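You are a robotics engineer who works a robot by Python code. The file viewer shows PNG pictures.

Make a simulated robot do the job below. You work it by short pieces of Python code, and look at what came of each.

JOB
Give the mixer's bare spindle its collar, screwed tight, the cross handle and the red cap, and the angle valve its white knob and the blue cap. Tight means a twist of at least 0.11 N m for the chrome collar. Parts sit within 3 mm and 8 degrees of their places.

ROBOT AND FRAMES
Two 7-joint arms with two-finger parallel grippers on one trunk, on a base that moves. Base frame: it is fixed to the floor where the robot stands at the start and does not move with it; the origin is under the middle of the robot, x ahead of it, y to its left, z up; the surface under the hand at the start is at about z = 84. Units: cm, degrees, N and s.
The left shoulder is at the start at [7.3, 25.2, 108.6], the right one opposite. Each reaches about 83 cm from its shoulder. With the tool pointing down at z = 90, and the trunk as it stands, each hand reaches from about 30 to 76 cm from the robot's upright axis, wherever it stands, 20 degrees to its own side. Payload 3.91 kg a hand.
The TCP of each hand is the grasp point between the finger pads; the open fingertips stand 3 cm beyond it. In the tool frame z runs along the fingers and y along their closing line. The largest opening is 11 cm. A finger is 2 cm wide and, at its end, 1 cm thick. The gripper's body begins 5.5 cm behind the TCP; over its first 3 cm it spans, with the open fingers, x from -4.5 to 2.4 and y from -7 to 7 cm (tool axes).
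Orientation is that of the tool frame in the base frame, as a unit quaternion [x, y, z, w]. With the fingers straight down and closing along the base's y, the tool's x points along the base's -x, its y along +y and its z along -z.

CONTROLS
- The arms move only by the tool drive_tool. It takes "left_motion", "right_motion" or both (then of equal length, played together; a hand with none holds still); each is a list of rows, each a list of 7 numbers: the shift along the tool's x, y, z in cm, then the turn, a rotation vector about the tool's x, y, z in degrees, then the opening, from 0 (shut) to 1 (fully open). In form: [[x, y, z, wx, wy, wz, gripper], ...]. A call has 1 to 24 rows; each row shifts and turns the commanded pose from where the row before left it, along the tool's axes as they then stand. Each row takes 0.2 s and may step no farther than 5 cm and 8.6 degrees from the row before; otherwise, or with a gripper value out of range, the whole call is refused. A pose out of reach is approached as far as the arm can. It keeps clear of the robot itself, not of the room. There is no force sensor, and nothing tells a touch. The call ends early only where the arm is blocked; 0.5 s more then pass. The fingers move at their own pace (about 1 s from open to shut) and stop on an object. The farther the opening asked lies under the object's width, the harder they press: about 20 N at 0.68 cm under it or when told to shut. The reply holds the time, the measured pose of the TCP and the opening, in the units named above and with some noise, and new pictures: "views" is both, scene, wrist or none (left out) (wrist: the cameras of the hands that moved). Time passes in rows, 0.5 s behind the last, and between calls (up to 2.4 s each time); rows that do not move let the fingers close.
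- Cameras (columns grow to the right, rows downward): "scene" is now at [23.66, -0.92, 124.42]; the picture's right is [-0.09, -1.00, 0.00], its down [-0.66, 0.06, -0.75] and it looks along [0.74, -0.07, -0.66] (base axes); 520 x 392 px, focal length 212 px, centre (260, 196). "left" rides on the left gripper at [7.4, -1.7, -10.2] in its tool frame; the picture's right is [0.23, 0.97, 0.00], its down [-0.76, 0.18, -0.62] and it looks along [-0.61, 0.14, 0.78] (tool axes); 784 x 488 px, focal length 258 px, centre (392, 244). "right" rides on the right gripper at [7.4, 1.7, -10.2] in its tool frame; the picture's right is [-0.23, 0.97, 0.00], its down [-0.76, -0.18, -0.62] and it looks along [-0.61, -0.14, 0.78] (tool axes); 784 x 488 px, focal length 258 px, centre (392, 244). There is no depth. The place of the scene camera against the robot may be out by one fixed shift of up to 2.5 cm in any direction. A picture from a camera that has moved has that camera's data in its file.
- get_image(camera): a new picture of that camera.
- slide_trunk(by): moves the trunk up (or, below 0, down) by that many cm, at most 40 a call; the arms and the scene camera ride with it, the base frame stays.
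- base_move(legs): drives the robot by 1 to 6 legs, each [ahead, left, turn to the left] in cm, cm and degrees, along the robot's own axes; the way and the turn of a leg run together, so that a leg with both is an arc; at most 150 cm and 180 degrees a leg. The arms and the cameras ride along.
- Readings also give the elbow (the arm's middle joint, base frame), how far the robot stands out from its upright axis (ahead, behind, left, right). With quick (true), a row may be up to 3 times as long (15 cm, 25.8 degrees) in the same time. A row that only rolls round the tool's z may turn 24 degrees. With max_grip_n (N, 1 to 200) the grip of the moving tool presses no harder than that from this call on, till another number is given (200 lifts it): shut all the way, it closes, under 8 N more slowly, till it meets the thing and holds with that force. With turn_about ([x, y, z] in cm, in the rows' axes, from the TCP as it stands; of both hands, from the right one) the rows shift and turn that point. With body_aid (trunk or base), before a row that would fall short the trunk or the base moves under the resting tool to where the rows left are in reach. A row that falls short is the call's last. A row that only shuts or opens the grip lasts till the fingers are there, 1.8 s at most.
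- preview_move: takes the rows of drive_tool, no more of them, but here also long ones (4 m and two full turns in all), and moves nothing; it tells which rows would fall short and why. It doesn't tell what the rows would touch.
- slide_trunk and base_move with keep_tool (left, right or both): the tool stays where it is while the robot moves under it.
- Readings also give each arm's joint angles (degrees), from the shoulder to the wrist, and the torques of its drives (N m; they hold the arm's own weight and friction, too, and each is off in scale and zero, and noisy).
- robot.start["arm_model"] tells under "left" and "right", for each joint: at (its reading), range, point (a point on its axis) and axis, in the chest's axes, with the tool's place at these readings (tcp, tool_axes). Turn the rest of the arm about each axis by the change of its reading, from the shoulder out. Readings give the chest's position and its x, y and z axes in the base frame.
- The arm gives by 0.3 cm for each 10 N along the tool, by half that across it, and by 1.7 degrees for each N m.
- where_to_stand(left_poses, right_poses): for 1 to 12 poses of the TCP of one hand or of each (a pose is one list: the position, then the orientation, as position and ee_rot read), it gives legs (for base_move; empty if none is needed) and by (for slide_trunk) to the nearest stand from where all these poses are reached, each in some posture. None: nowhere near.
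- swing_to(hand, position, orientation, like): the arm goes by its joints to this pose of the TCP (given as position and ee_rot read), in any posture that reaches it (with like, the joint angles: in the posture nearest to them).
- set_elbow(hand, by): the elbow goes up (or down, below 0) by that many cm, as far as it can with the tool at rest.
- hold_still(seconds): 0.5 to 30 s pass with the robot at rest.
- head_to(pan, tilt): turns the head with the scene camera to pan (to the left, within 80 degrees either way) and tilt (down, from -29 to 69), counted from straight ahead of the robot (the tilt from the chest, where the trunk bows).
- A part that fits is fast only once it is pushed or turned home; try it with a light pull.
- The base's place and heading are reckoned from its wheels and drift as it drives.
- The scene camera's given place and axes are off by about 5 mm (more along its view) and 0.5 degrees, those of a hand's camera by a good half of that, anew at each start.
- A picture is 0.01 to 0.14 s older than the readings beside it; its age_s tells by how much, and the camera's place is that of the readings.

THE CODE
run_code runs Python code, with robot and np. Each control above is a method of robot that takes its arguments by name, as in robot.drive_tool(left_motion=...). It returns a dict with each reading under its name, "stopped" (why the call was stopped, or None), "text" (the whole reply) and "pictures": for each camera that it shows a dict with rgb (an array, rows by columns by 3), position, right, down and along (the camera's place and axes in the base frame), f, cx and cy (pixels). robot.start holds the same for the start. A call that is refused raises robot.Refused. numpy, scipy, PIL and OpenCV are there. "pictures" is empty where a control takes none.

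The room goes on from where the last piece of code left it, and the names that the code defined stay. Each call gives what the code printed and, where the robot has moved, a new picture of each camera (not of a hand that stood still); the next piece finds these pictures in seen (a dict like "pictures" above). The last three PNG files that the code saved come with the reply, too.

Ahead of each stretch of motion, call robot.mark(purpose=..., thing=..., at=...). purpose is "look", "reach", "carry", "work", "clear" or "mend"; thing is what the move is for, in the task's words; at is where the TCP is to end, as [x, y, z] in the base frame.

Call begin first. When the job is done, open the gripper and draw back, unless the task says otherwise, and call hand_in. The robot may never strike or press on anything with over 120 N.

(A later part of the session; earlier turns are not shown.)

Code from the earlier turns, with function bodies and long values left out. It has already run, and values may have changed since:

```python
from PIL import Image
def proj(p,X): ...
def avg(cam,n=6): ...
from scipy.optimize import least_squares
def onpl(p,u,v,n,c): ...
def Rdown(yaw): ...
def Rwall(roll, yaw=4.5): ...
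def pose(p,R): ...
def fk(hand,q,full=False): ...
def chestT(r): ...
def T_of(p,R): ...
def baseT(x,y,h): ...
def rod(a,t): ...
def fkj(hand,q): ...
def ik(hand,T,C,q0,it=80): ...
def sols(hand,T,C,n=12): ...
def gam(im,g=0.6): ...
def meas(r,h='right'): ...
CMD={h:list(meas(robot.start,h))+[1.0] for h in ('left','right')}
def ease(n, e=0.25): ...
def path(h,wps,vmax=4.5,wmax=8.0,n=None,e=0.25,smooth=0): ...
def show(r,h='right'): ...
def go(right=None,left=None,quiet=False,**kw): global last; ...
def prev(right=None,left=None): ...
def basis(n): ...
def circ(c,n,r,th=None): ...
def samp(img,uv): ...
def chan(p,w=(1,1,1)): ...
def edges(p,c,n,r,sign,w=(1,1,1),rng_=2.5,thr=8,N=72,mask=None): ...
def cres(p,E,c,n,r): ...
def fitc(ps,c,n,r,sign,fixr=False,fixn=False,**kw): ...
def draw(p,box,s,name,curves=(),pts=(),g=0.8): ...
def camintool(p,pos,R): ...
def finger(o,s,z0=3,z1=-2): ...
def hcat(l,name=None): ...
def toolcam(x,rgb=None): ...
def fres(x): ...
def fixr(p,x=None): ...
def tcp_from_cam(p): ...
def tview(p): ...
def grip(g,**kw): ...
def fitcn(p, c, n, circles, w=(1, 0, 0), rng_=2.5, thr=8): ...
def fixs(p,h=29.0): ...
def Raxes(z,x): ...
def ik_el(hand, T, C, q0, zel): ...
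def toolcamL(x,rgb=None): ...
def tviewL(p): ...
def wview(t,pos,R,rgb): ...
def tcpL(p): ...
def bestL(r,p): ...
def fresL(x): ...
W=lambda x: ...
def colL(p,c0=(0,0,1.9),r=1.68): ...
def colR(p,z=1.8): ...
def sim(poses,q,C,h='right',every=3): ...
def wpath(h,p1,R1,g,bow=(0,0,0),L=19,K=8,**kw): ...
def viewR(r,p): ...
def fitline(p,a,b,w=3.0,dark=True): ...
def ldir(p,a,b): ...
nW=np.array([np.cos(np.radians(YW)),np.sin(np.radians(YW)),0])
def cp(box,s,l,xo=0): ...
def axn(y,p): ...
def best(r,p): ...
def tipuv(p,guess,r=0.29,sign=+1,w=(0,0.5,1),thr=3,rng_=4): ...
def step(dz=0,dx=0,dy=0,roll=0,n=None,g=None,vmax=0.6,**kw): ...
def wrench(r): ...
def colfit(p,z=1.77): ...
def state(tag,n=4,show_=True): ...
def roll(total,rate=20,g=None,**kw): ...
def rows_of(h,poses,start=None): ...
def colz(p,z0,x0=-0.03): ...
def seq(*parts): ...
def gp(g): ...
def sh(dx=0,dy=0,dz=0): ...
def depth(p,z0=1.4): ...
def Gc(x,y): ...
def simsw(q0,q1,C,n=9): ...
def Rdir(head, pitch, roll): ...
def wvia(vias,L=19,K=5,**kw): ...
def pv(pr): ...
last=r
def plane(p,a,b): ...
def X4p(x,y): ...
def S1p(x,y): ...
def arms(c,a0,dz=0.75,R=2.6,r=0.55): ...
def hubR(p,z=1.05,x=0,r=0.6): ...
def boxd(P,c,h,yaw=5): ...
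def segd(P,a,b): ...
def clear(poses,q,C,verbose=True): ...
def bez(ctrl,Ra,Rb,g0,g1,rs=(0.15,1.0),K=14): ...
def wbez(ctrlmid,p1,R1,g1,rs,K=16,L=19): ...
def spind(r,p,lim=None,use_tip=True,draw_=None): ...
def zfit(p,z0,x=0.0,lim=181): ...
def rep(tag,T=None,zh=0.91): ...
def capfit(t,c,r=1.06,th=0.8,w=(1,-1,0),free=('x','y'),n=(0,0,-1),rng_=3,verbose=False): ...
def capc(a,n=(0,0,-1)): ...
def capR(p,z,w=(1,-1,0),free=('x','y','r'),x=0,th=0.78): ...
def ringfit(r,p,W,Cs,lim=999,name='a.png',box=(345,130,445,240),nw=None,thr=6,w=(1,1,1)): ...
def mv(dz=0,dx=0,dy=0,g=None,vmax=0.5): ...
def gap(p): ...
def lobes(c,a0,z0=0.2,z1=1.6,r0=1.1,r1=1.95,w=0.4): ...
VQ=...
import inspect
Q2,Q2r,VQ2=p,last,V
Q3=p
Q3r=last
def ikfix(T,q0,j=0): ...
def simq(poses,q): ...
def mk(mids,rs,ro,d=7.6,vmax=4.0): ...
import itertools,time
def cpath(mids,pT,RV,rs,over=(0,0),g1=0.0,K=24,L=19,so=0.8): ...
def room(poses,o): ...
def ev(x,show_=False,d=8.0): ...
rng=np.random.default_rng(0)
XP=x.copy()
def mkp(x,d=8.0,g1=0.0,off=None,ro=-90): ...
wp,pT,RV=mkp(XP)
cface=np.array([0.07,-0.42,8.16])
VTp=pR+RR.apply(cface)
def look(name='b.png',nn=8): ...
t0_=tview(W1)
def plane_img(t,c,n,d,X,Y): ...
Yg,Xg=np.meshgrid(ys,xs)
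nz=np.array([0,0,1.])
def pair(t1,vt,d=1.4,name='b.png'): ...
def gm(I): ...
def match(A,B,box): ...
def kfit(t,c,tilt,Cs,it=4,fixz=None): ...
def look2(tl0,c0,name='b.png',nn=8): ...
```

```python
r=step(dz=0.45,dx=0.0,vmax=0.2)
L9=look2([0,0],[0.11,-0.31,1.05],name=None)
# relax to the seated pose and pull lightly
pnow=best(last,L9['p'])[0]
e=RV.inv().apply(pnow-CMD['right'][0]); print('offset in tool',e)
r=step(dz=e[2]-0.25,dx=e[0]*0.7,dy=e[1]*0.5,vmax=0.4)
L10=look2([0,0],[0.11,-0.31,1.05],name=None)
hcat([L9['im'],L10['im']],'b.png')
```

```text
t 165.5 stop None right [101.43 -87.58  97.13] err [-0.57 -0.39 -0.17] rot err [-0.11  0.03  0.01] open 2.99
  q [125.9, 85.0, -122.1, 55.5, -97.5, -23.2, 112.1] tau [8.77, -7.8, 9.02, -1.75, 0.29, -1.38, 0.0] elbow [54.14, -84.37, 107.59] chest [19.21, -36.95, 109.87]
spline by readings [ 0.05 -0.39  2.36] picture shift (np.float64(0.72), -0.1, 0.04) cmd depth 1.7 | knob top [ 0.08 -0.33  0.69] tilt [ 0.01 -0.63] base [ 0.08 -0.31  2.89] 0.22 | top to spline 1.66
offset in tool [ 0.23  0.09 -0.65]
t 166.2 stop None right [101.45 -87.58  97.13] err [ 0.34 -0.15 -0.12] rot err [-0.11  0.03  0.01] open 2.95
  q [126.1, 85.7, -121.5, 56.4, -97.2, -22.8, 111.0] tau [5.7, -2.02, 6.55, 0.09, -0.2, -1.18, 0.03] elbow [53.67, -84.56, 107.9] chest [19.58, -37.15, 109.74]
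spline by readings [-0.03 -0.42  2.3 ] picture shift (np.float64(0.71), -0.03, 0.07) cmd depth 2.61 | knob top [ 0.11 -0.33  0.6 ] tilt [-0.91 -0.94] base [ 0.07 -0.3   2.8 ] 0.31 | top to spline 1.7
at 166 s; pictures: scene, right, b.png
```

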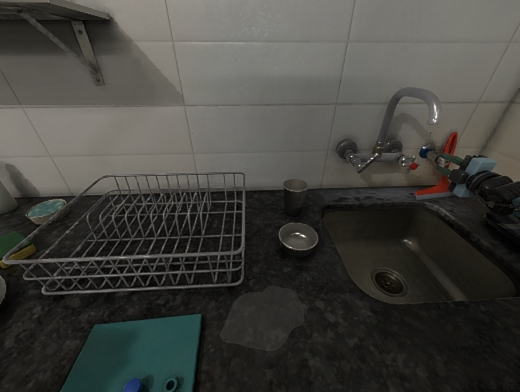

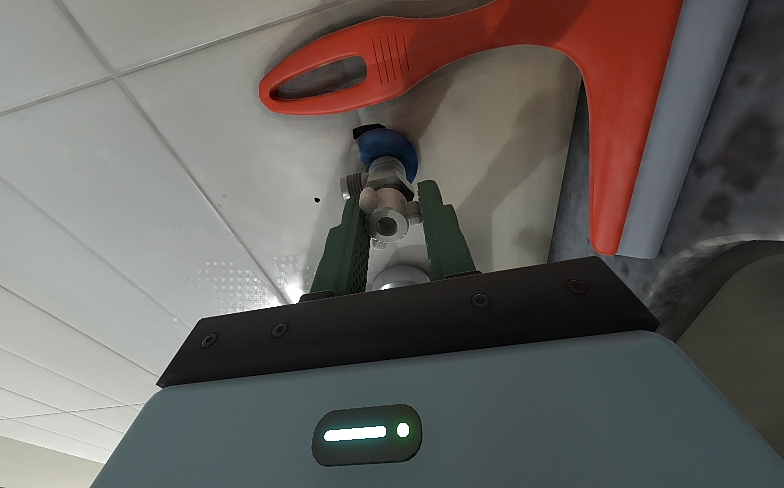

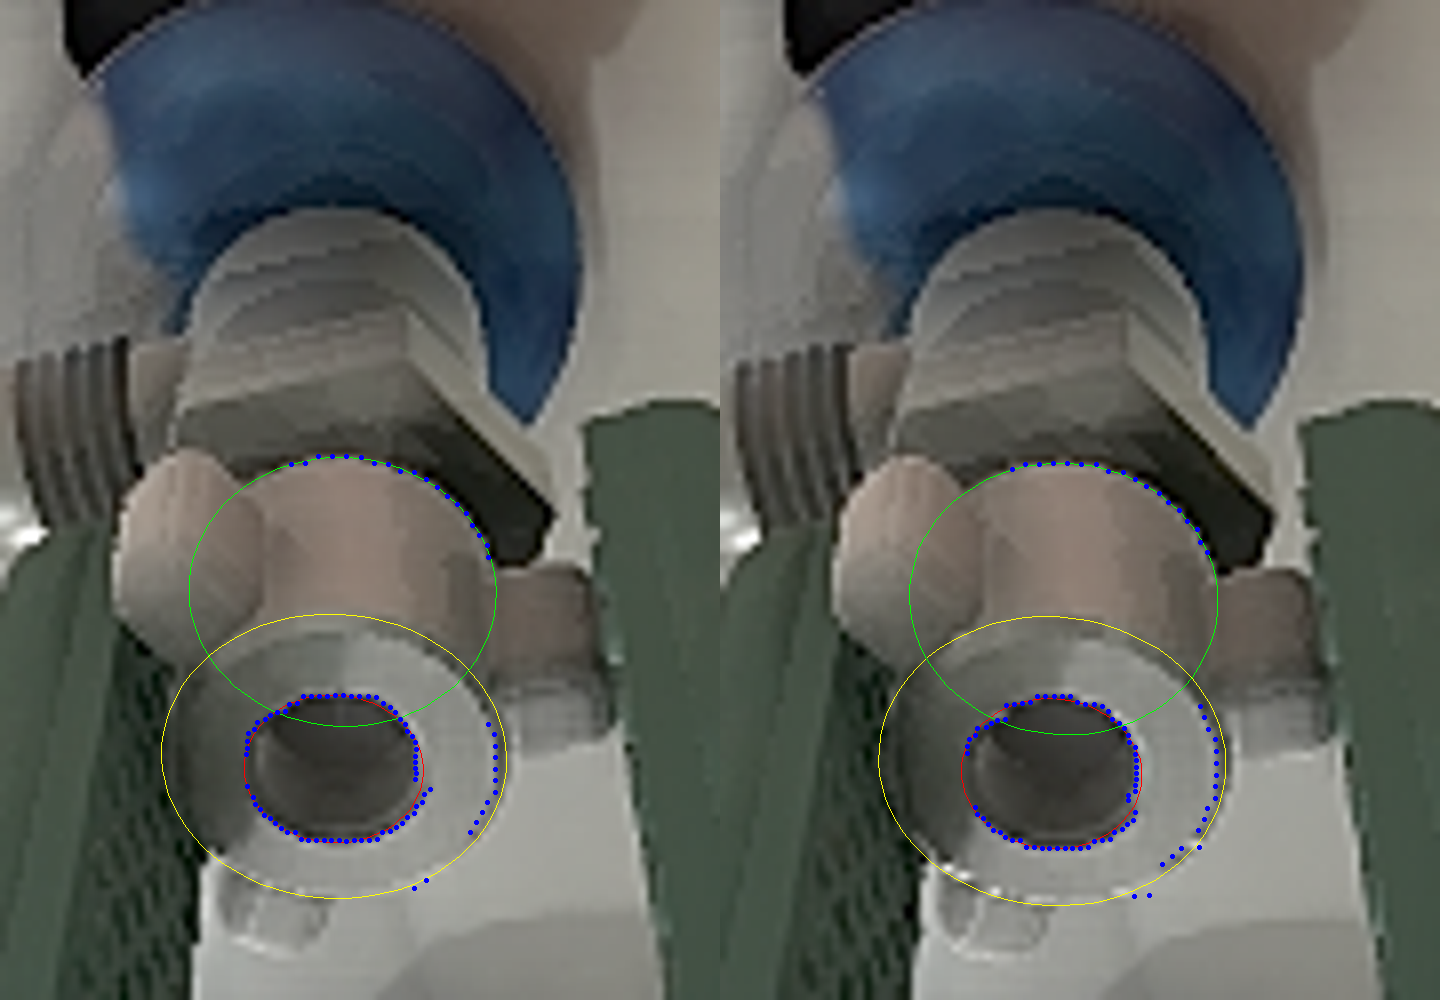

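```python
pnow=best(last,L10['p'])[0]; e=RV.inv().apply(pnow-CMD['right'][0]); print(e)
robot.mark(purpose='clear',thing='white knob',at=[float(v) for v in pnow-5.2*nW])
r=go(seq(lambda:sh(e[0]*0.5,e[1]*0.5,e[2]),lambda:gp(0.37),lambda:mv(dz=-5.2,vmax=1.8)))
p=avg('right',10); KN1,KN1r=p,last; t=tview(p); pR,RR=best(last,p); vt=RR.inv().apply(VTp-pR); n=RR.inv().apply(nW); print('spline face',vt)
kh=fitc([t],vt-1.6*n,n,0.58,+1,fixn=True,rng_=3); print('hole',kh[:3])
draw(t,(345,115,435,225),9,'b.png',[circ(kh[0],n,kh[1]),circ(kh[0]+0.08*n,n,1.12),circ(kh[0]+2.2*n,n,1.12),circ(vt+1.35*n,n,0.82)],kh[3],g=0.7)
s=avg('scene',8); Image.fromarray(gam(s['rgb'],0.7)).crop((385,130,475,200)).resize((1080,840),Image.BICUBIC).save('c.png')
```

```text
[0.15 0.07 0.31]
t 168.2 stop None right [ 96.28 -87.81  97.14] err [ 0.03  0.14 -0.08] rot err [-0.06  0.09 -0.05] open 4.07
  q [127.5, 96.9, -117.1, 71.6, -91.2, -19.6, 96.6] tau [4.14, -2.01, 8.46, -0.26, -0.04, -1.0, 0.01] elbow [48.23, -88.15, 107.22] chest [19.49, -37.0, 109.82]
spline face [ 0.13 -0.36  7.36]
hole (array([ 0.06, -0.35,  5.76]), np.float64(0.5855717730736242), np.float64(0.29))
at 168 s; pictures: scene, right, b.png, c.png
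```

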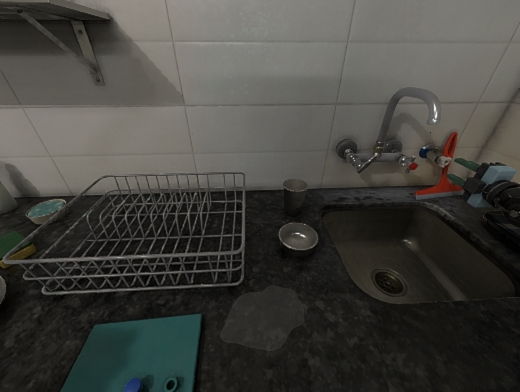

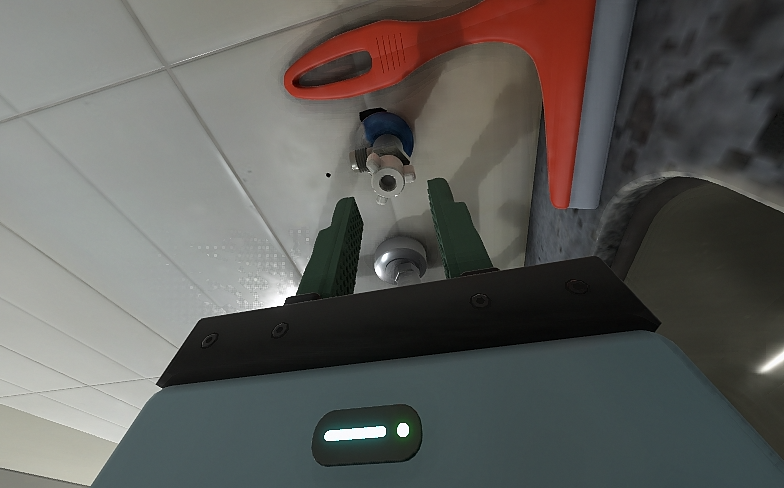

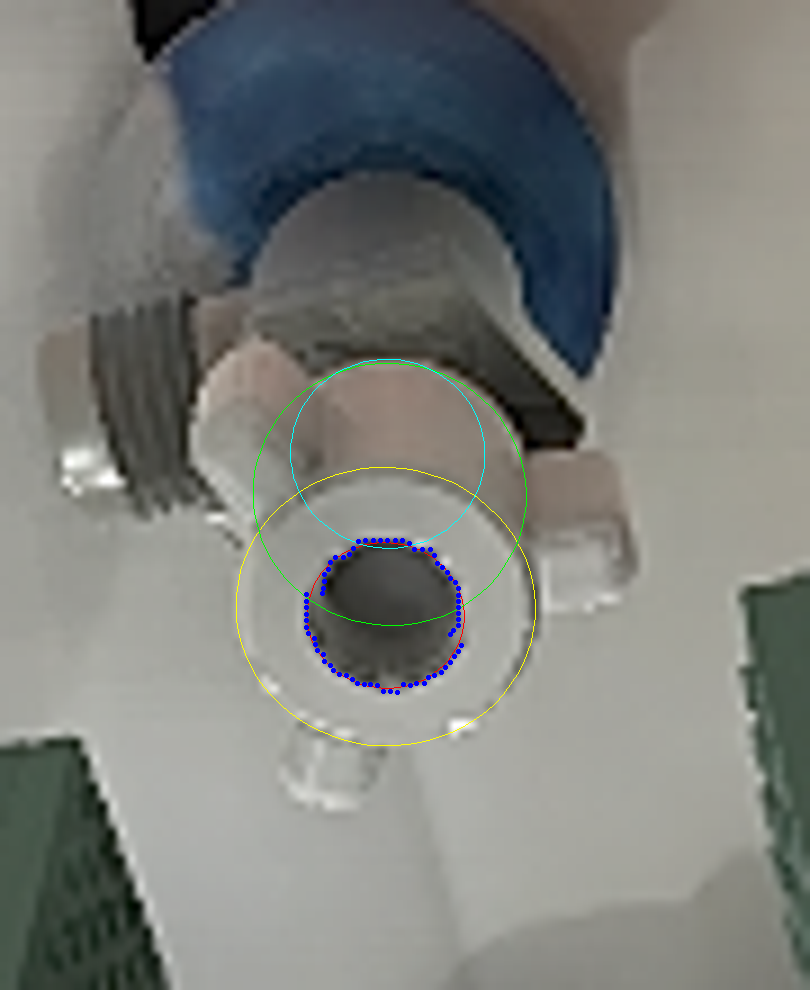

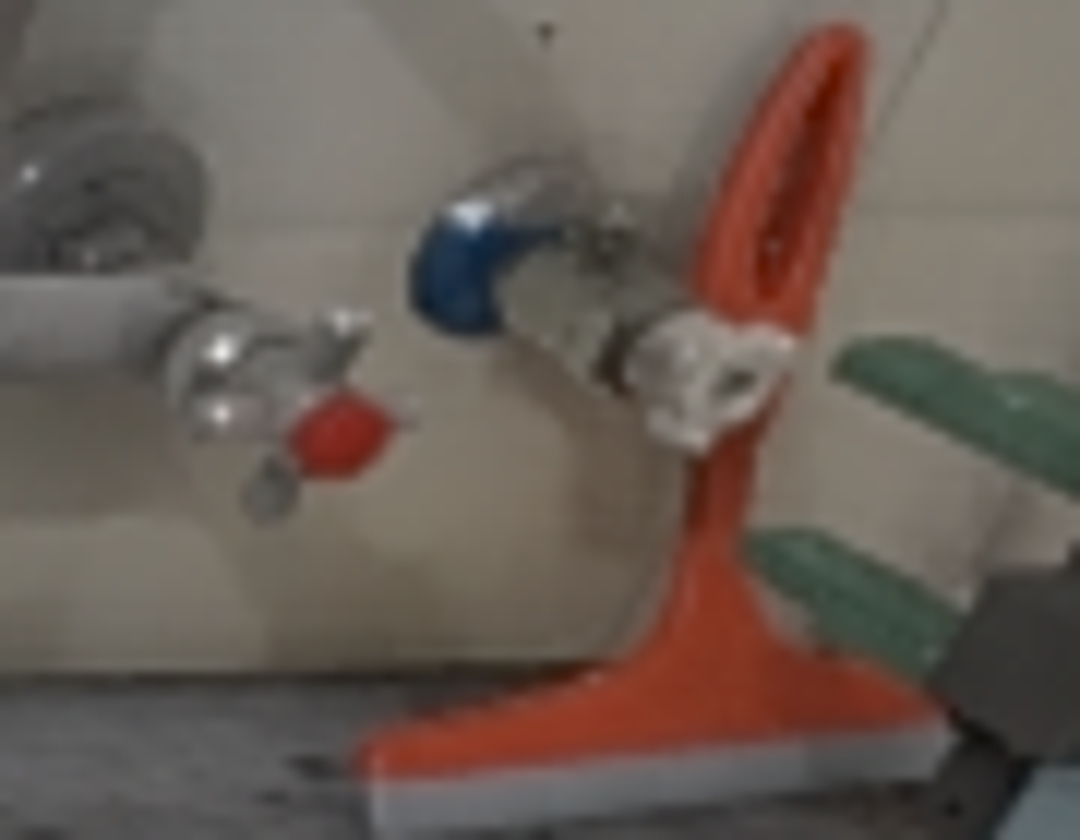

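```python
A=plane_img(t0_,cface,nz,1.4,Xg,Yg); B=plane_img(t,vt,nz,1.4,Xg,Yg); print(match(A,B,(-0.4,0.5,1.3,1.9)))
HKW=pR+RR.apply(kh[0]); print('knob hole world',HKW)
BC=np.array([47.37,-13.2,87.0]); RB=Rdown(65); hov=BC+[0,0,6.5]
C=chestT(last); q0=np.array(last['right_joint angles'])
def room2(poses,o):
    b=room(poses,o); P=np.array([p+R.apply([0,0,3.6]) for p,R,g in poses])
    b['bowl']=round(float((segd(P,(76.5,-40.4,84),(76.5,-40.4,86))-8).min()),1)
    return b
def evb(x,show_=False):
    wp=cpath(x[:9].reshape(3,3),hov,RB,(x[9],x[10]),g1=0.34,K=18)
    o=simq(wp,q0); Q=np.array([a[0] for a in o]); b=room2(wp,o)
    P=np.array([CMD['right'][0]]+[a[0] for a in wp]); Ln=np.linalg.norm(np.diff(P,axis=0),axis=1).sum()
    dq=np.abs(np.diff(np.r_[[q0],Q],axis=0)).max()
    first=(P[1]-P[0])@nW
    c=Ln*0.3+sum(max(0,5.0-v)**2 for k,v in b.items() if k!='rack')*2+max(0,5-b['rack'])**2*6+max(a[1] for a in o)*20+max(0,Q[:,0].max()-150)+max(0,-Q[:,2].min()-132)+max(0,-Q[:,5].min()-108)+max(0,dq-25)*0.5+max(0,first+1)*3+max(0,max(abs(Q[:,6]))-150)+max(0,max(abs(Q[:,4]))-145)
    if show_: print(round(c,1),'L',round(Ln),b,Q[-1].round(),'q1max',Q[:,0].max().round(),'q6min',Q[:,5].min().round(),'dq',round(dq))
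    return c
x=np.array([68,-76,97, 69,-57,113, 56,-40,125, 0.05,0.7]); sg=np.array([3,4,4,4,5,4,3,4,3,.05,.05])
cb=evb(x,True); t0=time.time(); k=0
while time.time()-t0<30:
    y=x+sg*rng.normal(size=11)*(rng.random(11)<0.35); y[9]=np.clip(y[9],0.0,0.4); y[10]=np.clip(y[10],0.5,0.95); k+=1
    c=evb(y)
    if c<cb: x,cb=y,c
print(k,x.round(2)); evb(x,True); XB=x.copy()
wp=cpath(x[:9].reshape(3,3),hov,RB,(x[9],x[10]),g1=0.34,K=24)
PS=path('right',wp,vmax=4.8,wmax=8.3,e=0.13,smooth=1); o=simq(PS,q0)
for (p_,R_,g_),a in zip(PS,o): print((p_+R_.apply([0,0,3])).round(1),'wrist',(p_-R_.apply([0,0,19])).round(),'cam',(p_+R_.apply([8.6,1.9,-11.5])).round(),a[0].round(),a[2].round())
print(room2(PS,o),pv(PS))
```

```text
(np.float64(0.79), -0.11, 0.01)
knob hole world [102.12 -87.39  97.59]
55.2 L 92 {'rack': 7.6, 'cup': 18.2, 'lever': 12.0, 'spout': 9.7, 'handle': 2.4, 'counter': 4.0, 'bowl': 6.9} [ 111.   -0.  -74.   96.   82. -107.   57.] q1max 129.0 q6min -114.0 dq 36
205 [ 60.63 -85.91  98.51  62.98 -51.59 107.24  53.22 -37.95 125.6    0.08   0.95]
35.2 L 92 {'rack': 5.6, 'cup': 17.1, 'lever': 14.1, 'spout': 11.0, 'handle': 5.2, 'counter': 4.2, 'bowl': 5.2} [ 114.    1.  -77.   96.   85. -103.   58.] q1max 130.0 q6min -114.0 dq 24
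[ 97.5 -86.9  97.4] wrist [ 76. -89.  97.] cam [ 84. -97.  96.] [ 129.  101. -116.   78.  -86.  -18.   89.] [ 46. -89. 107.]
[ 95.  -85.4  97.4] wrist [ 73. -87.  97.] cam [ 81. -95.  96.] [ 129.  106. -115.   87.  -74.  -18.   73.] [ 44. -90. 107.]
[ 91.9 -82.9  96.6] wrist [ 70. -84.  99.] cam [ 78. -92.  96.] [ 115.  109. -104.   99.  -42.  -19.   45.] [ 42. -91. 109.]
[ 89.  -79.5  95.5] wrist [ 68. -80. 100.] cam [ 75. -89.  96.] [ 99. 112. -92. 110. -19. -26.  30.] [ 41. -91. 112.]
[ 86.4 -75.8  94.7] wrist [ 66. -76. 102.] cam [ 72. -84.  97.] [ 89. 113. -82. 119.  -2. -33.  20.] [ 41. -90. 114.]
[ 84.  -71.8  94.2] wrist [ 64. -72. 103.] cam [ 70. -80.  98.] [ 84. 112. -74. 127.  11. -41.  13.] [ 42. -90. 115.]
[ 81.8 -67.8  94. ] wrist [ 63. -67. 105.] cam [ 68. -76.  99.] [ 81. 110. -67. 133.  23. -51.   8.] [ 44. -89. 115.]
[ 79.5 -63.8  94.1] wrist [ 62. -63. 107.] cam [ 66. -72. 100.] [ 80. 105. -60. 138.  33. -63.   5.] [ 46. -89. 114.]
[ 77.1 -59.8  94.2] wrist [ 60. -59. 108.] cam [ 64. -67. 101.] [ 81.  97. -54. 141.  41. -76.   4.] [ 49. -88. 111.]
[ 74.7 -55.8  94.5] wrist [ 59. -55. 110.] cam [ 62. -63. 103.] [ 83.  87. -49. 142.  48. -91.   4.] [ 53. -85. 108.]
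[ 72.3 -51.9  94.7] wrist [ 58. -51. 112.] cam [ 60. -59. 104.] [  87.   75.  -47.  143.   52. -106.    8.] [ 57. -81. 104.]
[ 69.7 -48.   95.1] wrist [ 57. -47. 113.] cam [ 58. -55. 105.] [  98.   65.  -54.  141.   59. -114.   16.] [ 61. -76. 104.]
[ 67.1 -44.1  95.3] wrist [ 56. -43. 114.] cam [ 56. -51. 106.] [ 112.   58.  -68.  139.   69. -114.   27.] [ 64. -72. 107.]
[ 64.4 -40.3  95.5] wrist [ 55. -39. 115.] cam [ 54. -47. 107.] [ 118.   50.  -73.  136.   76. -114.   36.] [ 65. -68. 109.]
[ 61.6 -36.4  95.6] wrist [ 54. -35. 116.] cam [ 52. -43. 108.] [ 119.   42.  -73.  132.   82. -114.   44.] [ 66. -63. 109.]
[ 58.8 -32.6  95.4] wrist [ 53. -32. 117.] cam [ 50. -39. 108.] [ 119.   34.  -73.  127.   86. -114.   50.] [ 67. -58. 109.]
[ 56.  -28.8  95.1] wrist [ 52. -28. 117.] cam [ 48. -36. 109.] [ 119.   27.  -73.  122.   88. -112.   54.] [ 66. -54. 109.]
[ 53.3 -25.   94.5] wrist [ 51. -25. 116.] cam [ 46. -32. 108.] [ 118.   20.  -73.  117.   89. -110.   58.] [ 66. -50. 108.]
[ 50.7 -21.1  93.6] wrist [ 50. -21. 116.] cam [ 45. -28. 108.] [ 116.   13.  -74.  111.   89. -108.   60.] [ 64. -47. 107.]
[ 48.7 -17.5  92.4] wrist [ 49. -18. 114.] cam [ 43. -25. 107.] [ 115.    8.  -75.  105.   88. -105.   60.] [ 63. -44. 106.]
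[ 47.8 -14.9  91.3] wrist [ 48. -15. 113.] cam [ 42. -22. 106.] [ 115.    3.  -76.  100.   86. -104.   59.] [ 62. -41. 106.]
[ 47.4 -13.2  90.5] wrist [ 47. -13. 112.] cam [ 42. -20. 105.] [ 114.    1.  -77.   96.   85. -103.   58.] [ 61. -40. 106.]
{'rack': 5.4, 'cup': 17.2, 'lever': 13.9, 'spout': 10.8, 'handle': 4.9, 'counter': 4.2, 'bowl': 5.1} every row is in reach
at 168 s; pictures: scene
```

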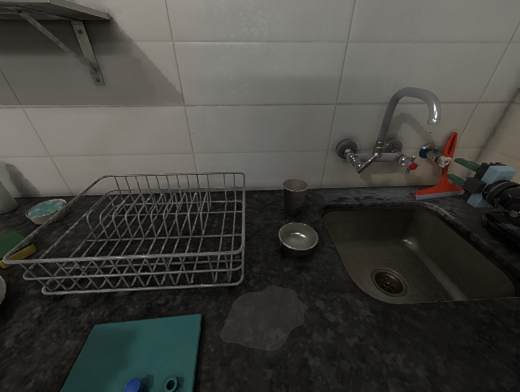

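```python
sv0=list(CMD['right'])
def fwd(x,start,Rs,end,Re,g0,g1,K=24):
    keep=list(CMD['right']); CMD['right']=[np.array(start),Rs,g0]
    wp=cpath(x[:9].reshape(3,3),end,Re,(x[9],x[10]),(x[11],x[12]),so=x[13],K=K,g1=g1); CMD['right']=keep
    return wp
for x in [XP, np.r_[XP[:11],6,0,0.74], np.r_[[57,-42,127,70,-57,113,68,-76,93],XP[9:11],9,-2,0.74], np.r_[[58,-40,126,71,-57,113,68,-78,94],0.28,0.98,8,0,0.74]]:
    wf=fwd(x,hov,RB,sv0[0],sv0[1],0.34,sv0[2]); wp=wf[-2::-1]+[(hov,RB,0.34)]
    PS=path('right',wp,vmax=4.8,wmax=8.3,e=0.13,smooth=1); o=simq(PS,q0); Q=np.array([a[0] for a in o])
    print(len(PS),room2(PS,o),Q[-1].round(),Q.min(0).round(),Q.max(0).round(),round(max(a[1] for a in o),2))
for (p_,R_,g_),a in zip(PS,o): print((p_+R_.apply([0,0,3])).round(1),'wrist',(p_-R_.apply([0,0,19])).round(),'cam',(p_+R_.apply([8.6,1.9,-11.5])).round(),a[0].round(),a[2].round())
print(pv(PS))
```

```text
22 {'rack': 6.9, 'cup': 17.1, 'lever': 11.3, 'spout': 9.0, 'handle': 1.4, 'counter': 4.2, 'bowl': 6.7} [121.   2. -84.  96.  91. -96.  58.] [ 109.    2. -118.   78.  -79. -103.   -3.] [129. 103. -74. 131. 101. -21.  83.] 0.02
22 {'rack': 6.9, 'cup': 17.6, 'lever': 11.5, 'spout': 10.1, 'handle': 2.5, 'counter': 3.3, 'bowl': 6.7} [ 116.    1.  -79.   96.   86. -101.   58.] [  98.    1. -118.   77.  -81. -108.   -7.] [128. 102. -64. 131.  99. -19.  86.] 0.02
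22 {'rack': 8.0, 'cup': 17.7, 'lever': 11.7, 'spout': 9.5, 'handle': 2.1, 'counter': 4.2, 'bowl': 7.0} [118.   2. -81.  96.  88. -99.  58.] [ 103.    2. -118.   77.  -80. -106.   -4.] [129. 103. -68. 133. 101. -20.  84.] 0.02
22 {'rack': 7.1, 'cup': 16.8, 'lever': 11.4, 'spout': 9.1, 'handle': 1.7, 'counter': 4.2, 'bowl': 5.8} [ 114.    1.  -77.   96.   85. -103.   58.] [  97.    1. -118.   77.  -81. -110.   -6.] [129. 103. -62. 132.  98. -18.  85.] 0.02
[ 98.1 -86.2  96.6] wrist [ 76. -88.  97.] cam [ 84. -96.  95.] [ 129.   99. -118.   77.  -81.  -19.   85.] [ 47. -89. 107.]
[ 96.5 -83.9  95.5] wrist [ 75. -85.  97.] cam [ 82. -93.  94.] [ 126.  102. -115.   86.  -56.  -18.   60.] [ 46. -89. 107.]
[ 94.5 -80.5  94. ] wrist [ 73. -81.  98.] cam [ 80. -89.  94.] [ 112.  103. -102.   97.  -21.  -23.   31.] [ 45. -89. 109.]
[ 92.3 -76.8  93. ] wrist [ 71. -77. 100.] cam [ 78. -85.  95.] [102. 103. -91. 106.   2. -30.  14.] [ 45. -89. 110.]
[ 90.  -73.1  92.3] wrist [ 70. -73. 102.] cam [ 75. -81.  96.] [ 98. 103. -83. 113.  20. -39.   2.] [ 46. -89. 111.]
[ 87.4 -69.5  91.9] wrist [ 69. -69. 104.] cam [ 73. -77.  97.] [ 97. 101. -78. 119.  33. -50.  -4.] [ 47. -89. 111.]
[ 84.5 -65.8  91.7] wrist [ 68. -65. 106.] cam [ 71. -73.  99.] [ 98.  98. -74. 123.  43. -61.  -6.] [ 48. -88. 110.]
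[ 81.4 -62.2  91.7] wrist [ 67. -61. 108.] cam [ 69. -69. 100.] [ 99.  94. -70. 127.  52. -73.  -5.] [ 50. -87. 110.]
[ 78.  -58.8  91.9] wrist [ 66. -58. 110.] cam [ 66. -66. 102.] [102.  89. -68. 129.  60. -84.  -2.] [ 53. -85. 109.]
[ 74.6 -55.4  92.2] wrist [ 65. -54. 112.] cam [ 64. -62. 104.] [104.  83. -66. 131.  67. -93.   3.] [ 55. -83. 108.]
[ 71.1 -52.1  92.7] wrist [ 64. -51. 113.] cam [ 62. -59. 105.] [ 106.   76.  -64.  132.   75. -101.   11.] [ 58. -81. 107.]
[ 67.6 -48.7  93.3] wrist [ 63. -48. 115.] cam [ 59. -56. 107.] [ 108.   69.  -63.  132.   83. -106.   19.] [ 60. -78. 107.]
[ 64.3 -45.2  94. ] wrist [ 61. -45. 116.] cam [ 57. -52. 108.] [ 109.   62.  -62.  131.   90. -109.   29.] [ 62. -74. 107.]
[ 61.1 -41.7  94.6] wrist [ 60. -41. 117.] cam [ 55. -49. 109.] [ 110.   55.  -62.  130.   95. -110.   37.] [ 64. -70. 106.]
[ 58.5 -37.8  95.2] wrist [ 58. -38. 117.] cam [ 53. -45. 110.] [ 112.   47.  -63.  128.   98. -110.   45.] [ 66. -66. 106.]
[ 56.4 -33.7  95.5] wrist [ 56. -34. 117.] cam [ 51. -41. 110.] [ 113.   38.  -65.  125.   97. -110.   51.] [ 66. -61. 107.]
[ 54.5 -29.5  95.3] wrist [ 54. -30. 117.] cam [ 49. -36. 110.] [ 115.   30.  -67.  121.   96. -110.   55.] [ 66. -56. 107.]
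[ 52.6 -25.3  94.7] wrist [ 53. -25. 117.] cam [ 47. -32. 109.] [ 115.   22.  -70.  116.   93. -109.   58.] [ 66. -51. 107.]
[ 50.8 -21.2  93.7] wrist [ 51. -21. 116.] cam [ 45. -28. 108.] [ 115.   15.  -72.  110.   91. -107.   59.] [ 65. -47. 107.]
[ 49.2 -17.5  92.4] wrist [ 49. -17. 114.] cam [ 44. -24. 107.] [ 115.    8.  -75.  104.   88. -106.   59.] [ 63. -44. 106.]
[ 48.  -14.8  91.2] wrist [ 48. -15. 113.] cam [ 43. -22. 106.] [ 114.    4.  -76.   99.   86. -104.   58.] [ 62. -41. 106.]
[ 47.4 -13.2  90.5] wrist [ 47. -13. 112.] cam [ 42. -20. 105.] [ 114.    1.  -77.   96.   85. -103.   58.] [ 61. -40. 106.]
every row is in reach
at 168 s; pictures: scene
```

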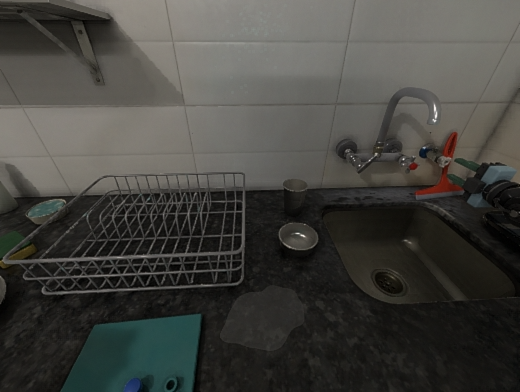

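```python
def mkb(x,K=24):
    wf=fwd(x,hov,RB,sv0[0],sv0[1],0.34,sv0[2],K=K); return wf[-2::-1]+[(hov,RB,0.34)]
def evr(x,show_=False):
    wp=mkb(x,16); o=simq(wp,q0); Q=np.array([a[0] for a in o]); b=room2(wp,o)
    P=np.array([sv0[0]]+[a[0] for a in wp]); Ln=np.linalg.norm(np.diff(P,axis=0),axis=1).sum()
    Rs=[sv0[1]]+[a[1] for a in wp]; An=sum(np.degrees((a.inv()*b_).magnitude()) for a,b_ in zip(Rs,Rs[1:]))
    c=Ln*0.3+An*0.1+sum(max(0,(4.2 if k=='counter' else 5.5)-v)**2 for k,v in b.items())*2+max(a[1] for a in o)*20+max(0,-Q[:,5].min()-106)+max(0,Q[:,3].max()-135)
    if show_: print(round(c,1),'L',round(Ln),'A',round(An),b,Q[-1].round(),Q.min(0).round(),Q.max(0).round())
    return c
x=np.r_[[60,-43,127,69,-57,113,63,-80,93],0.3,0.98,12,-3,0.74]; sg=np.array([3,4,4,4,5,4,3,4,3,.05,.03,3,4,.03])
cb=evr(x,True); t0=time.time(); k=0
while time.time()-t0<40:
    y=x+sg*rng.normal(size=14)*(rng.random(14)<0.35); y[13]=min(y[13],0.9); y[9]=np.clip(y[9],0.05,0.5); y[10]=np.clip(y[10],0.55,1); k+=1
    c=evr(y)
    if c<cb: x,cb=y,c
print(k,x.round(2)); evr(x,True); XB=x.copy()
PS=path('right',mkb(XB),vmax=4.8,wmax=8.3,e=0.15,smooth=1); o=simq(PS,q0)
for (p_,R_,g_),a in zip(PS,o): print((p_+R_.apply([0,0,3])).round(1),'wrist',(p_-R_.apply([0,0,19])).round(),'cam',(p_+R_.apply([8.6,1.9,-11.5])).round(),a[0].round(),a[2].round())
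print(room2(PS,o),pv(PS))
```

```text
45.6 L 92 A 96 {'rack': 7.4, 'cup': 18.8, 'lever': 13.7, 'spout': 10.3, 'handle': 4.1, 'counter': 4.2, 'bowl': 7.7} [ 114.    1.  -77.   96.   85. -103.   58.] [  98.    1. -117.   84.  -66. -110.   -2.] [129. 107. -61. 134. 100. -20.  69.]
533 [ 55.47 -41.96 116.48  70.34 -42.33 122.04  58.16 -74.81  93.75   0.35   1.     8.77  -8.74   0.74]
37.6 L 92 A 97 {'rack': 6.0, 'cup': 17.7, 'lever': 14.4, 'spout': 11.0, 'handle': 5.5, 'counter': 4.2, 'bowl': 5.5} [ 116.    1.  -79.   96.   86. -101.   58.] [ 101.    1. -112.   89.  -46. -106.    6.] [122. 107. -68. 135.  96. -20.  60.]
[ 97.8 -87.   96.5] wrist [ 76. -88.  97.] cam [ 84. -97.  95.] [ 129.  100. -117.   78.  -79.  -18.   83.] [ 47. -89. 107.]
[ 95.6 -85.7  95.4] wrist [ 74. -86.  97.] cam [ 81. -94.  94.] [ 125.  103. -113.   87.  -51.  -19.   55.] [ 45. -90. 107.]
[ 92.8 -83.3  94.2] wrist [ 71. -82.  98.] cam [ 78. -91.  94.] [ 113.  106. -104.   99.  -23.  -27.   33.] [ 43. -90. 109.]
[ 89.9 -80.   93.3] wrist [ 69. -77.  99.] cam [ 74. -87.  94.] [105. 107. -96. 110.  -4. -37.  21.] [ 43. -90. 110.]
[ 87.3 -76.2  92.6] wrist [ 67. -73. 101.] cam [ 72. -82.  95.] [102. 107. -90. 119.  10. -47.  13.] [ 43. -90. 111.]
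[ 84.9 -72.1  92.2] wrist [ 66. -69. 103.] cam [ 69. -78.  96.] [102. 105. -86. 125.  22. -57.   8.] [ 45. -90. 111.]
[ 82.5 -67.9  91.8] wrist [ 65. -65. 105.] cam [ 68. -73.  98.] [103. 101. -82. 129.  33. -67.   6.] [ 47. -89. 110.]
[ 80.  -63.8  91.6] wrist [ 65. -61. 107.] cam [ 66. -69.  99.] [104.  96. -78. 132.  43. -77.   6.] [ 49. -88. 110.]
[ 77.2 -59.8  91.4] wrist [ 64. -57. 109.] cam [ 64. -66. 100.] [106.  90. -76. 134.  52. -85.   8.] [ 52. -86. 109.]
[ 74.2 -56.   91.4] wrist [ 63. -54. 110.] cam [ 62. -62. 102.] [108.  84. -74. 135.  61. -93.  12.] [ 55. -84. 108.]
[ 70.9 -52.3  91.5] wrist [ 62. -51. 112.] cam [ 60. -59. 103.] [110.  77. -72. 135.  70. -98.  17.] [ 57. -81. 108.]
[ 67.3 -48.8  91.7] wrist [ 62. -48. 113.] cam [ 58. -55. 105.] [ 111.   71.  -71.  134.   80. -102.   23.] [ 60. -78. 108.]
[ 63.7 -45.4  92. ] wrist [ 61. -45. 114.] cam [ 57. -52. 106.] [ 112.   64.  -70.  133.   88. -104.   30.] [ 62. -75. 107.]
[ 60.4 -41.9  92.5] wrist [ 60. -42. 115.] cam [ 55. -49. 107.] [ 113.   57.  -69.  132.   95. -104.   38.] [ 64. -71. 107.]
[ 57.9 -38.   93. ] wrist [ 58. -38. 115.] cam [ 53. -45. 107.] [ 114.   49.  -70.  130.   96. -104.   45.] [ 65. -67. 107.]
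[ 55.8 -33.8  93.1] wrist [ 56. -34. 115.] cam [ 50. -41. 108.] [ 115.   40.  -71.  127.   96. -105.   51.] [ 66. -62. 107.]
[ 53.8 -29.6  92.9] wrist [ 54. -30. 115.] cam [ 48. -37. 107.] [ 116.   31.  -73.  123.   94. -104.   56.] [ 67. -57. 107.]
[ 51.9 -25.4  92.4] wrist [ 52. -25. 114.] cam [ 47. -32. 107.] [ 116.   23.  -75.  118.   92. -104.   59.] [ 66. -52. 107.]
[ 50.1 -21.2  91.7] wrist [ 50. -21. 114.] cam [ 45. -28. 106.] [ 116.   15.  -77.  112.   90. -103.   60.] [ 65. -48. 107.]
[ 48.8 -17.5  91.2] wrist [ 49. -18. 113.] cam [ 43. -25. 106.] [ 116.    9.  -78.  105.   89. -102.   60.] [ 63. -44. 107.]
[ 47.9 -14.9  90.7] wrist [ 48. -15. 113.] cam [ 43. -22. 105.] [ 117.    4.  -79.  100.   88. -101.   59.] [ 62. -42. 107.]
[ 47.4 -13.2  90.5] wrist [ 47. -13. 112.] cam [ 42. -20. 105.] [ 117.    1.  -80.   96.   87. -101.   58.] [ 61. -40. 107.]
{'rack': 6.0, 'cup': 17.7, 'lever': 14.4, 'spout': 10.7, 'handle': 5.4, 'counter': 4.2, 'bowl': 5.4} every row is in reach
at 168 s; pictures: scene
```

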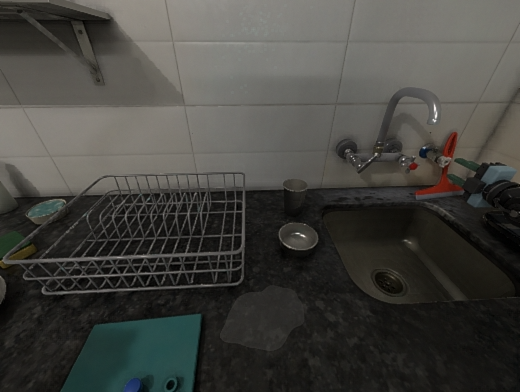

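```python
PS=path('right',mkb(XB),vmax=4.8,wmax=8.3,e=0.19,smooth=1); print(len(PS))
txt=pv(PS); print(txt)
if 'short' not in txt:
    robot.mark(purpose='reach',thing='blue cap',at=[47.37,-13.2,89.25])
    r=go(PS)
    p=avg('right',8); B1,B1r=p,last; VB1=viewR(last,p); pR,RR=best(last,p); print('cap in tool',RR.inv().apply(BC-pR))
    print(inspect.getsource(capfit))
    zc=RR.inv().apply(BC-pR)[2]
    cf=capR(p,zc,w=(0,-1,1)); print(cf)
```

```text
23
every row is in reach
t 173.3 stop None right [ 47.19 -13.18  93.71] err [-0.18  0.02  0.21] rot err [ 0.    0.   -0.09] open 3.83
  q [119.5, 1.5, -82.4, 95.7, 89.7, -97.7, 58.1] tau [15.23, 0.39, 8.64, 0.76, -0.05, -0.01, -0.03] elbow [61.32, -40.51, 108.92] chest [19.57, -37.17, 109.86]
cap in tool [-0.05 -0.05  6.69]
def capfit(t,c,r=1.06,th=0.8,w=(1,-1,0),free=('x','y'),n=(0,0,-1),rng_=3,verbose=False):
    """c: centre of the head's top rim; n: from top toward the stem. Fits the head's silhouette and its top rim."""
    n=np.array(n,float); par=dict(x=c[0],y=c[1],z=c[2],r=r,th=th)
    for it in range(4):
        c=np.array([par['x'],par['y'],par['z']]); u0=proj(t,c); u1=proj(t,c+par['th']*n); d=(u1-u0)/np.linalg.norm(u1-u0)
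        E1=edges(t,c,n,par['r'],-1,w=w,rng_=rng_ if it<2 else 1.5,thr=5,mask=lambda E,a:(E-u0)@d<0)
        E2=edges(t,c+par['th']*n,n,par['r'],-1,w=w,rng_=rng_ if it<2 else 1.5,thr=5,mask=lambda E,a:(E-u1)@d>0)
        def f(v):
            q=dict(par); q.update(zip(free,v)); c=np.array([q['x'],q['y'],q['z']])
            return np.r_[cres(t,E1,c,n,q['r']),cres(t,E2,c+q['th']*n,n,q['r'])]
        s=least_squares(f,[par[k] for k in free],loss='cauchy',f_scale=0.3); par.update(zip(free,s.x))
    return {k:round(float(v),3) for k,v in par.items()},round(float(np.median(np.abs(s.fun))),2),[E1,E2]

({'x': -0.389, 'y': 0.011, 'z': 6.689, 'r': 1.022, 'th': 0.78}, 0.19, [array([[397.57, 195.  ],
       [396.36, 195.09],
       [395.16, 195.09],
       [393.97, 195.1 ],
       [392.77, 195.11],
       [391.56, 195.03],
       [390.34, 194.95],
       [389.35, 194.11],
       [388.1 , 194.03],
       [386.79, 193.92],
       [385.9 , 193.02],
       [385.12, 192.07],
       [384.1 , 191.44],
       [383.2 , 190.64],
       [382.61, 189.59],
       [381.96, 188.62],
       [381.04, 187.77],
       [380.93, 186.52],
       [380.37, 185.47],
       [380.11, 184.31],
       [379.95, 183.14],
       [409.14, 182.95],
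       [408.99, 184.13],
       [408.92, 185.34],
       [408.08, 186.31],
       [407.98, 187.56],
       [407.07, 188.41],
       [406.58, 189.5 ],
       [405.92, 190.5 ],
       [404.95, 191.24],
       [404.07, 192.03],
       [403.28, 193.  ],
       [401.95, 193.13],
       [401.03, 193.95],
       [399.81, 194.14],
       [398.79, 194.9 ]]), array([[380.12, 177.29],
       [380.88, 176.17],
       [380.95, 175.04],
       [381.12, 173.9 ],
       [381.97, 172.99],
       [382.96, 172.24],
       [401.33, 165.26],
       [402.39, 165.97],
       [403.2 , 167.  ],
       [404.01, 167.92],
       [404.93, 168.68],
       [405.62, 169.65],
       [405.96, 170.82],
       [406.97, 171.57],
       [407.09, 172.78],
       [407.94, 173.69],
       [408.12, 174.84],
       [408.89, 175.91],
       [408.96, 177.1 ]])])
at 173 s; pictures: scene, right
```

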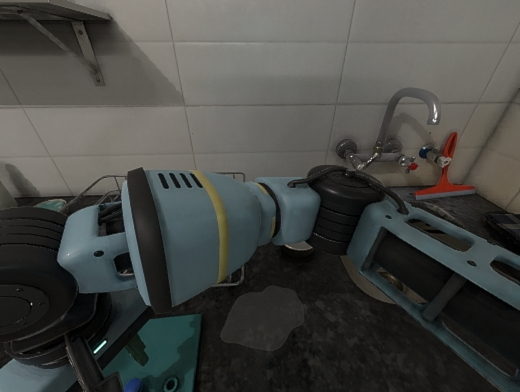

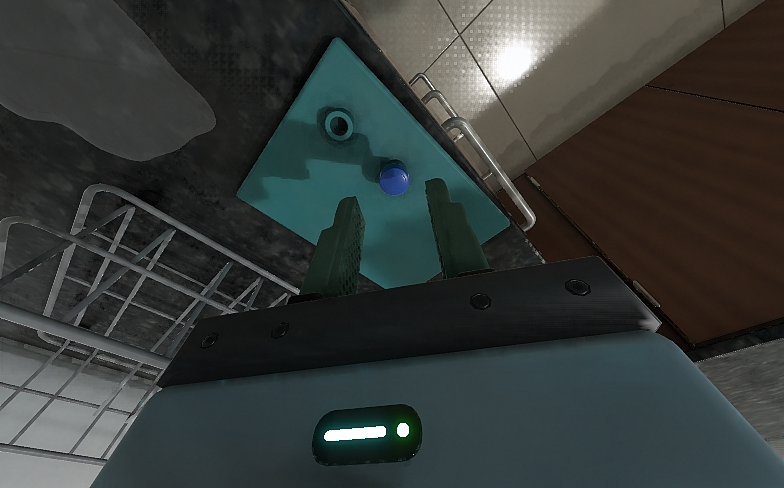

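```python
def capmulti(Vs,c,r=1.04,th=0.78,w=(0,-1,1),freeth=False):
    n=np.array([0,0,-1.]); x=np.r_[c,r,th]
    for it in range(4):
        EE=[]
        for v in Vs:
            c=x[:3]; u0=proj(v,c); u1=proj(v,c+x[4]*n); d=(u1-u0)/np.linalg.norm(u1-u0)
            EE.append((edges(v,c,n,x[3],-1,w=w,rng_=5 if it<2 else 1.5,thr=5,mask=lambda E,a:(E-u0)@d<0),edges(v,c+x[4]*n,n,x[3],-1,w=w,rng_=5 if it<2 else 1.5,thr=5,mask=lambda E,a:(E-u1)@d>0)))
        def f(x): return np.concatenate([np.r_[cres(v,E1,x[:3],n,x[3]),cres(v,E2,x[:3]+x[4]*n,n,x[3])] for v,(E1,E2) in zip(Vs,EE)]+[[0 if freeth else 100*(x[4]-th)]])
        s=least_squares(f,x,loss='cauchy',f_scale=0.4); x=s.x
    return x,round(float(np.median(np.abs(s.fun))),2),EE
c1=pR+RR.apply([-0.39,0.01,6.69]); print(c1)
for Vs in ([VB1,VQ],[VB1,VQ2],[VB1,viewR(Q3r,Q3)],[VB1,VQ,VQ2]):
    x,m,EE=capmulti(Vs,c1,freeth=True); print(x,m,RR.inv().apply(x[:3]-pR))
ims=[]
for v,E in zip(Vs,EE):
    u=proj(v,x[:3]).round().astype(int); ims.append(draw(v,(u[0]-40,u[1]-40,u[0]+40,u[1]+40),6,None,[circ(x[:3],[0,0,1],x[3]),circ(x[:3]-[0,0,x[4]],[0,0,1],x[3])],E))
hcat(ims,'b.png')
```

```text
[ 47.46 -12.86  87.  ]
[ 47.39 -12.97  87.19   1.03   0.04] 0.19 [-0.27  0.03  6.49]
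[ 47.45 -12.95  87.11   1.04   0.02] 0.2 [-0.3  -0.02  6.58]
[ 47.44 -12.95  87.13   1.04   0.05] 0.2 [-0.3  -0.02  6.56]
[ 47.44 -12.95  87.12   1.04   0.04] 0.4 [-0.3  -0.01  6.57]
at 173 s; pictures: b.png
```

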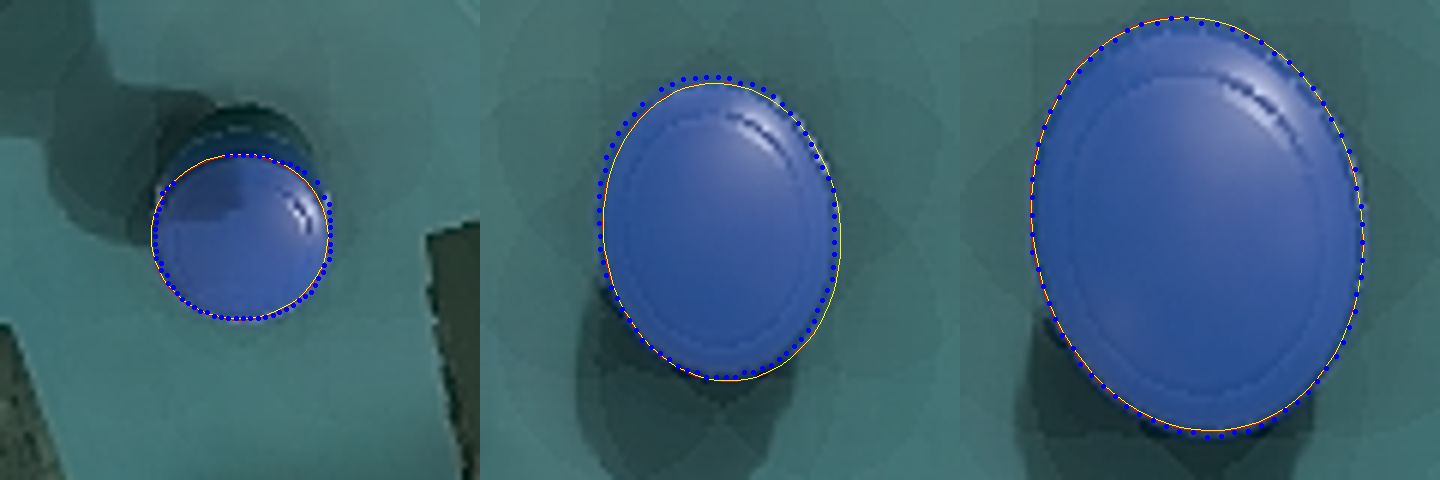

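```python
BC=np.array([47.44,-12.95,87.09])
robot.mark(purpose='reach',thing='blue cap',at=[47.44,-12.95,89.35])
r=go(path('right',[(np.array([47.50,-12.95,89.3]),RB,0.3)],vmax=1.6))
p=avg('right',8); B2,B2r=p,last; VB2=viewR(last,p); pR,RR=best(last,p); ct=RR.inv().apply(BC-pR); print('cap in tool',ct)
t=tview(p); cf=capR(p,ct[2],w=(0,-1,1),x=ct[0]); print(cf[:2])
c=np.array([cf[0]['x'],cf[0]['y'],ct[2]])
draw(t,(345,160,445,260),9,'b.png',[circ(c,[0,0,1],1.04),circ(c+[0,0,0.78],[0,0,1],1.04)],cf[2])
```

```text
t 174.3 stop None right [ 47.53 -12.82  89.21] err [ 0.03  0.13 -0.09] rot err [ 0.    0.   -0.09] open 3.31
  q [115.4, 1.6, -85.8, 95.1, 85.2, -94.5, 57.1] tau [15.15, -0.69, 8.72, 1.36, 0.03, -0.13, 0.04] elbow [61.37, -40.17, 106.13] chest [19.57, -37.19, 109.86]
cap in tool [0.17 0.13 2.09]
({'x': 0.275, 'y': -0.069, 'z': 2.089, 'r': 1.07, 'th': 0.78}, 0.09)
at 174 s; pictures: scene, right, b.png
```

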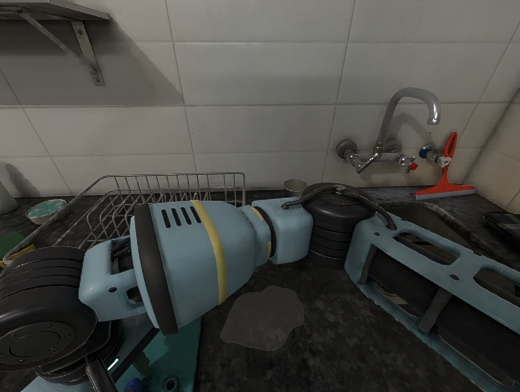

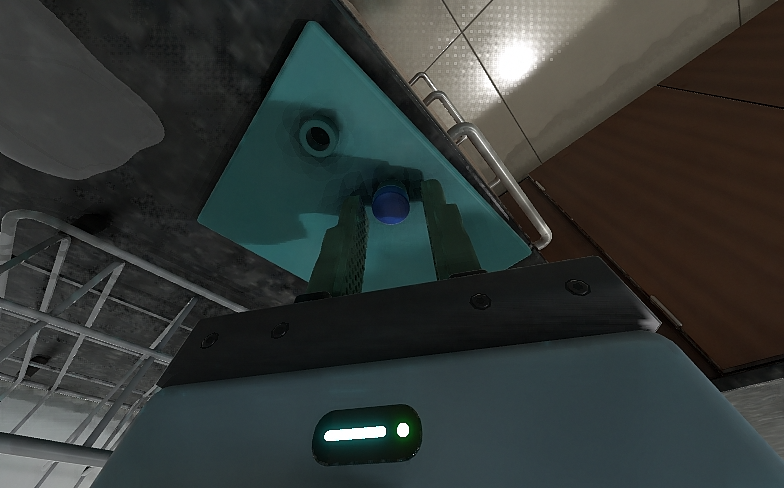

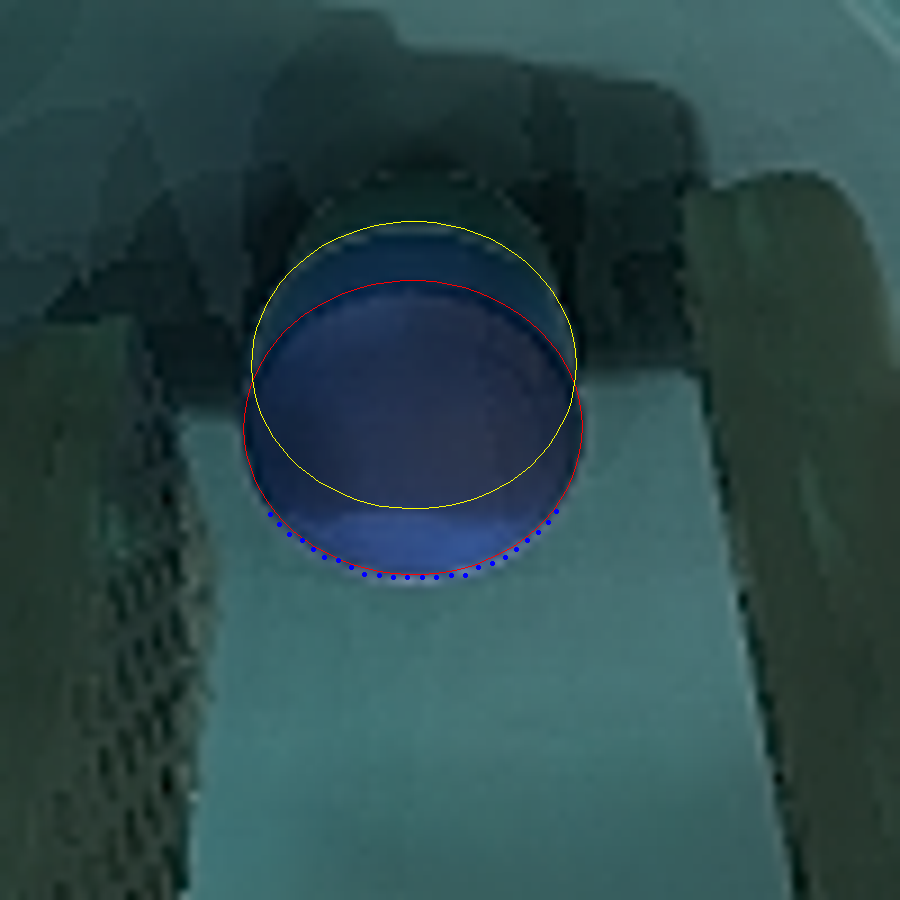

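```python
p0,R0,g0=CMD['right']; p1=p0+R0.apply([0.2,-0.06,-0.13])
r=go([(p0+(p1-p0)*0.6,R0,0.28),(p1,R0,0.26),(p1,R0,0.0)],max_grip_n=7)
pg=avg('right',6); Bg,Bgr=pg,last; pR,RR=best(last,pg); ctg=RR.inv().apply(BC-pR); print('cap in tool',ctg)
robot.mark(purpose='carry',thing='blue cap',at=[float(v) for v in HKW-3.1*nW])
r=go(path('right',[(p1+[0,0,2.8],R0,0.0)],vmax=1.1))
p=avg('right',10); B3,B3r=p,last; t=tview(p)
cf=capR(p,ctg[2],w=(0,-1,1),x=0); print(cf[:2])
c=np.array([cf[0]['x'],cf[0]['y'],ctg[2]])
hcat([draw(tview(pp),(350,165,440,255),8,None,[circ(c,[0,0,1],1.04),circ(c+[0,0,0.78],[0,0,1],1.04)],cf[2],g=0.55) for pp in (pg,p)],'b.png')
```

```text
t 176.1 stop None right [ 47.54 -13.11  89.37] err [ 0.07  0.05 -0.06] rot err [-0.16  0.04 -0.09] open 2.01
  q [115.5, 1.9, -85.5, 95.7, 85.4, -94.7, 57.4] tau [15.02, -0.69, 8.5, 1.12, 0.0, -0.14, -0.03] elbow [61.37, -40.61, 106.2] chest [19.58, -37.2, 109.86]
cap in tool [-0.08  0.21  2.32]
t 177.2 stop None right [ 47.5  -13.1   92.33] err [0.03 0.06 0.1 ] rot err [-0.16  0.04 -0.09] open 2.01
  q [117.8, 1.7, -82.8, 95.8, 87.9, -97.2, 57.7] tau [15.13, -0.66, 8.38, 0.62, 0.06, -0.08, -0.07] elbow [61.48, -40.49, 107.47] chest [19.57, -37.2, 109.86]
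({'x': 0.021, 'y': 0.058, 'z': 2.316, 'r': 1.04, 'th': 0.78}, 0.15)
at 177 s; pictures: scene, right, b.png
```

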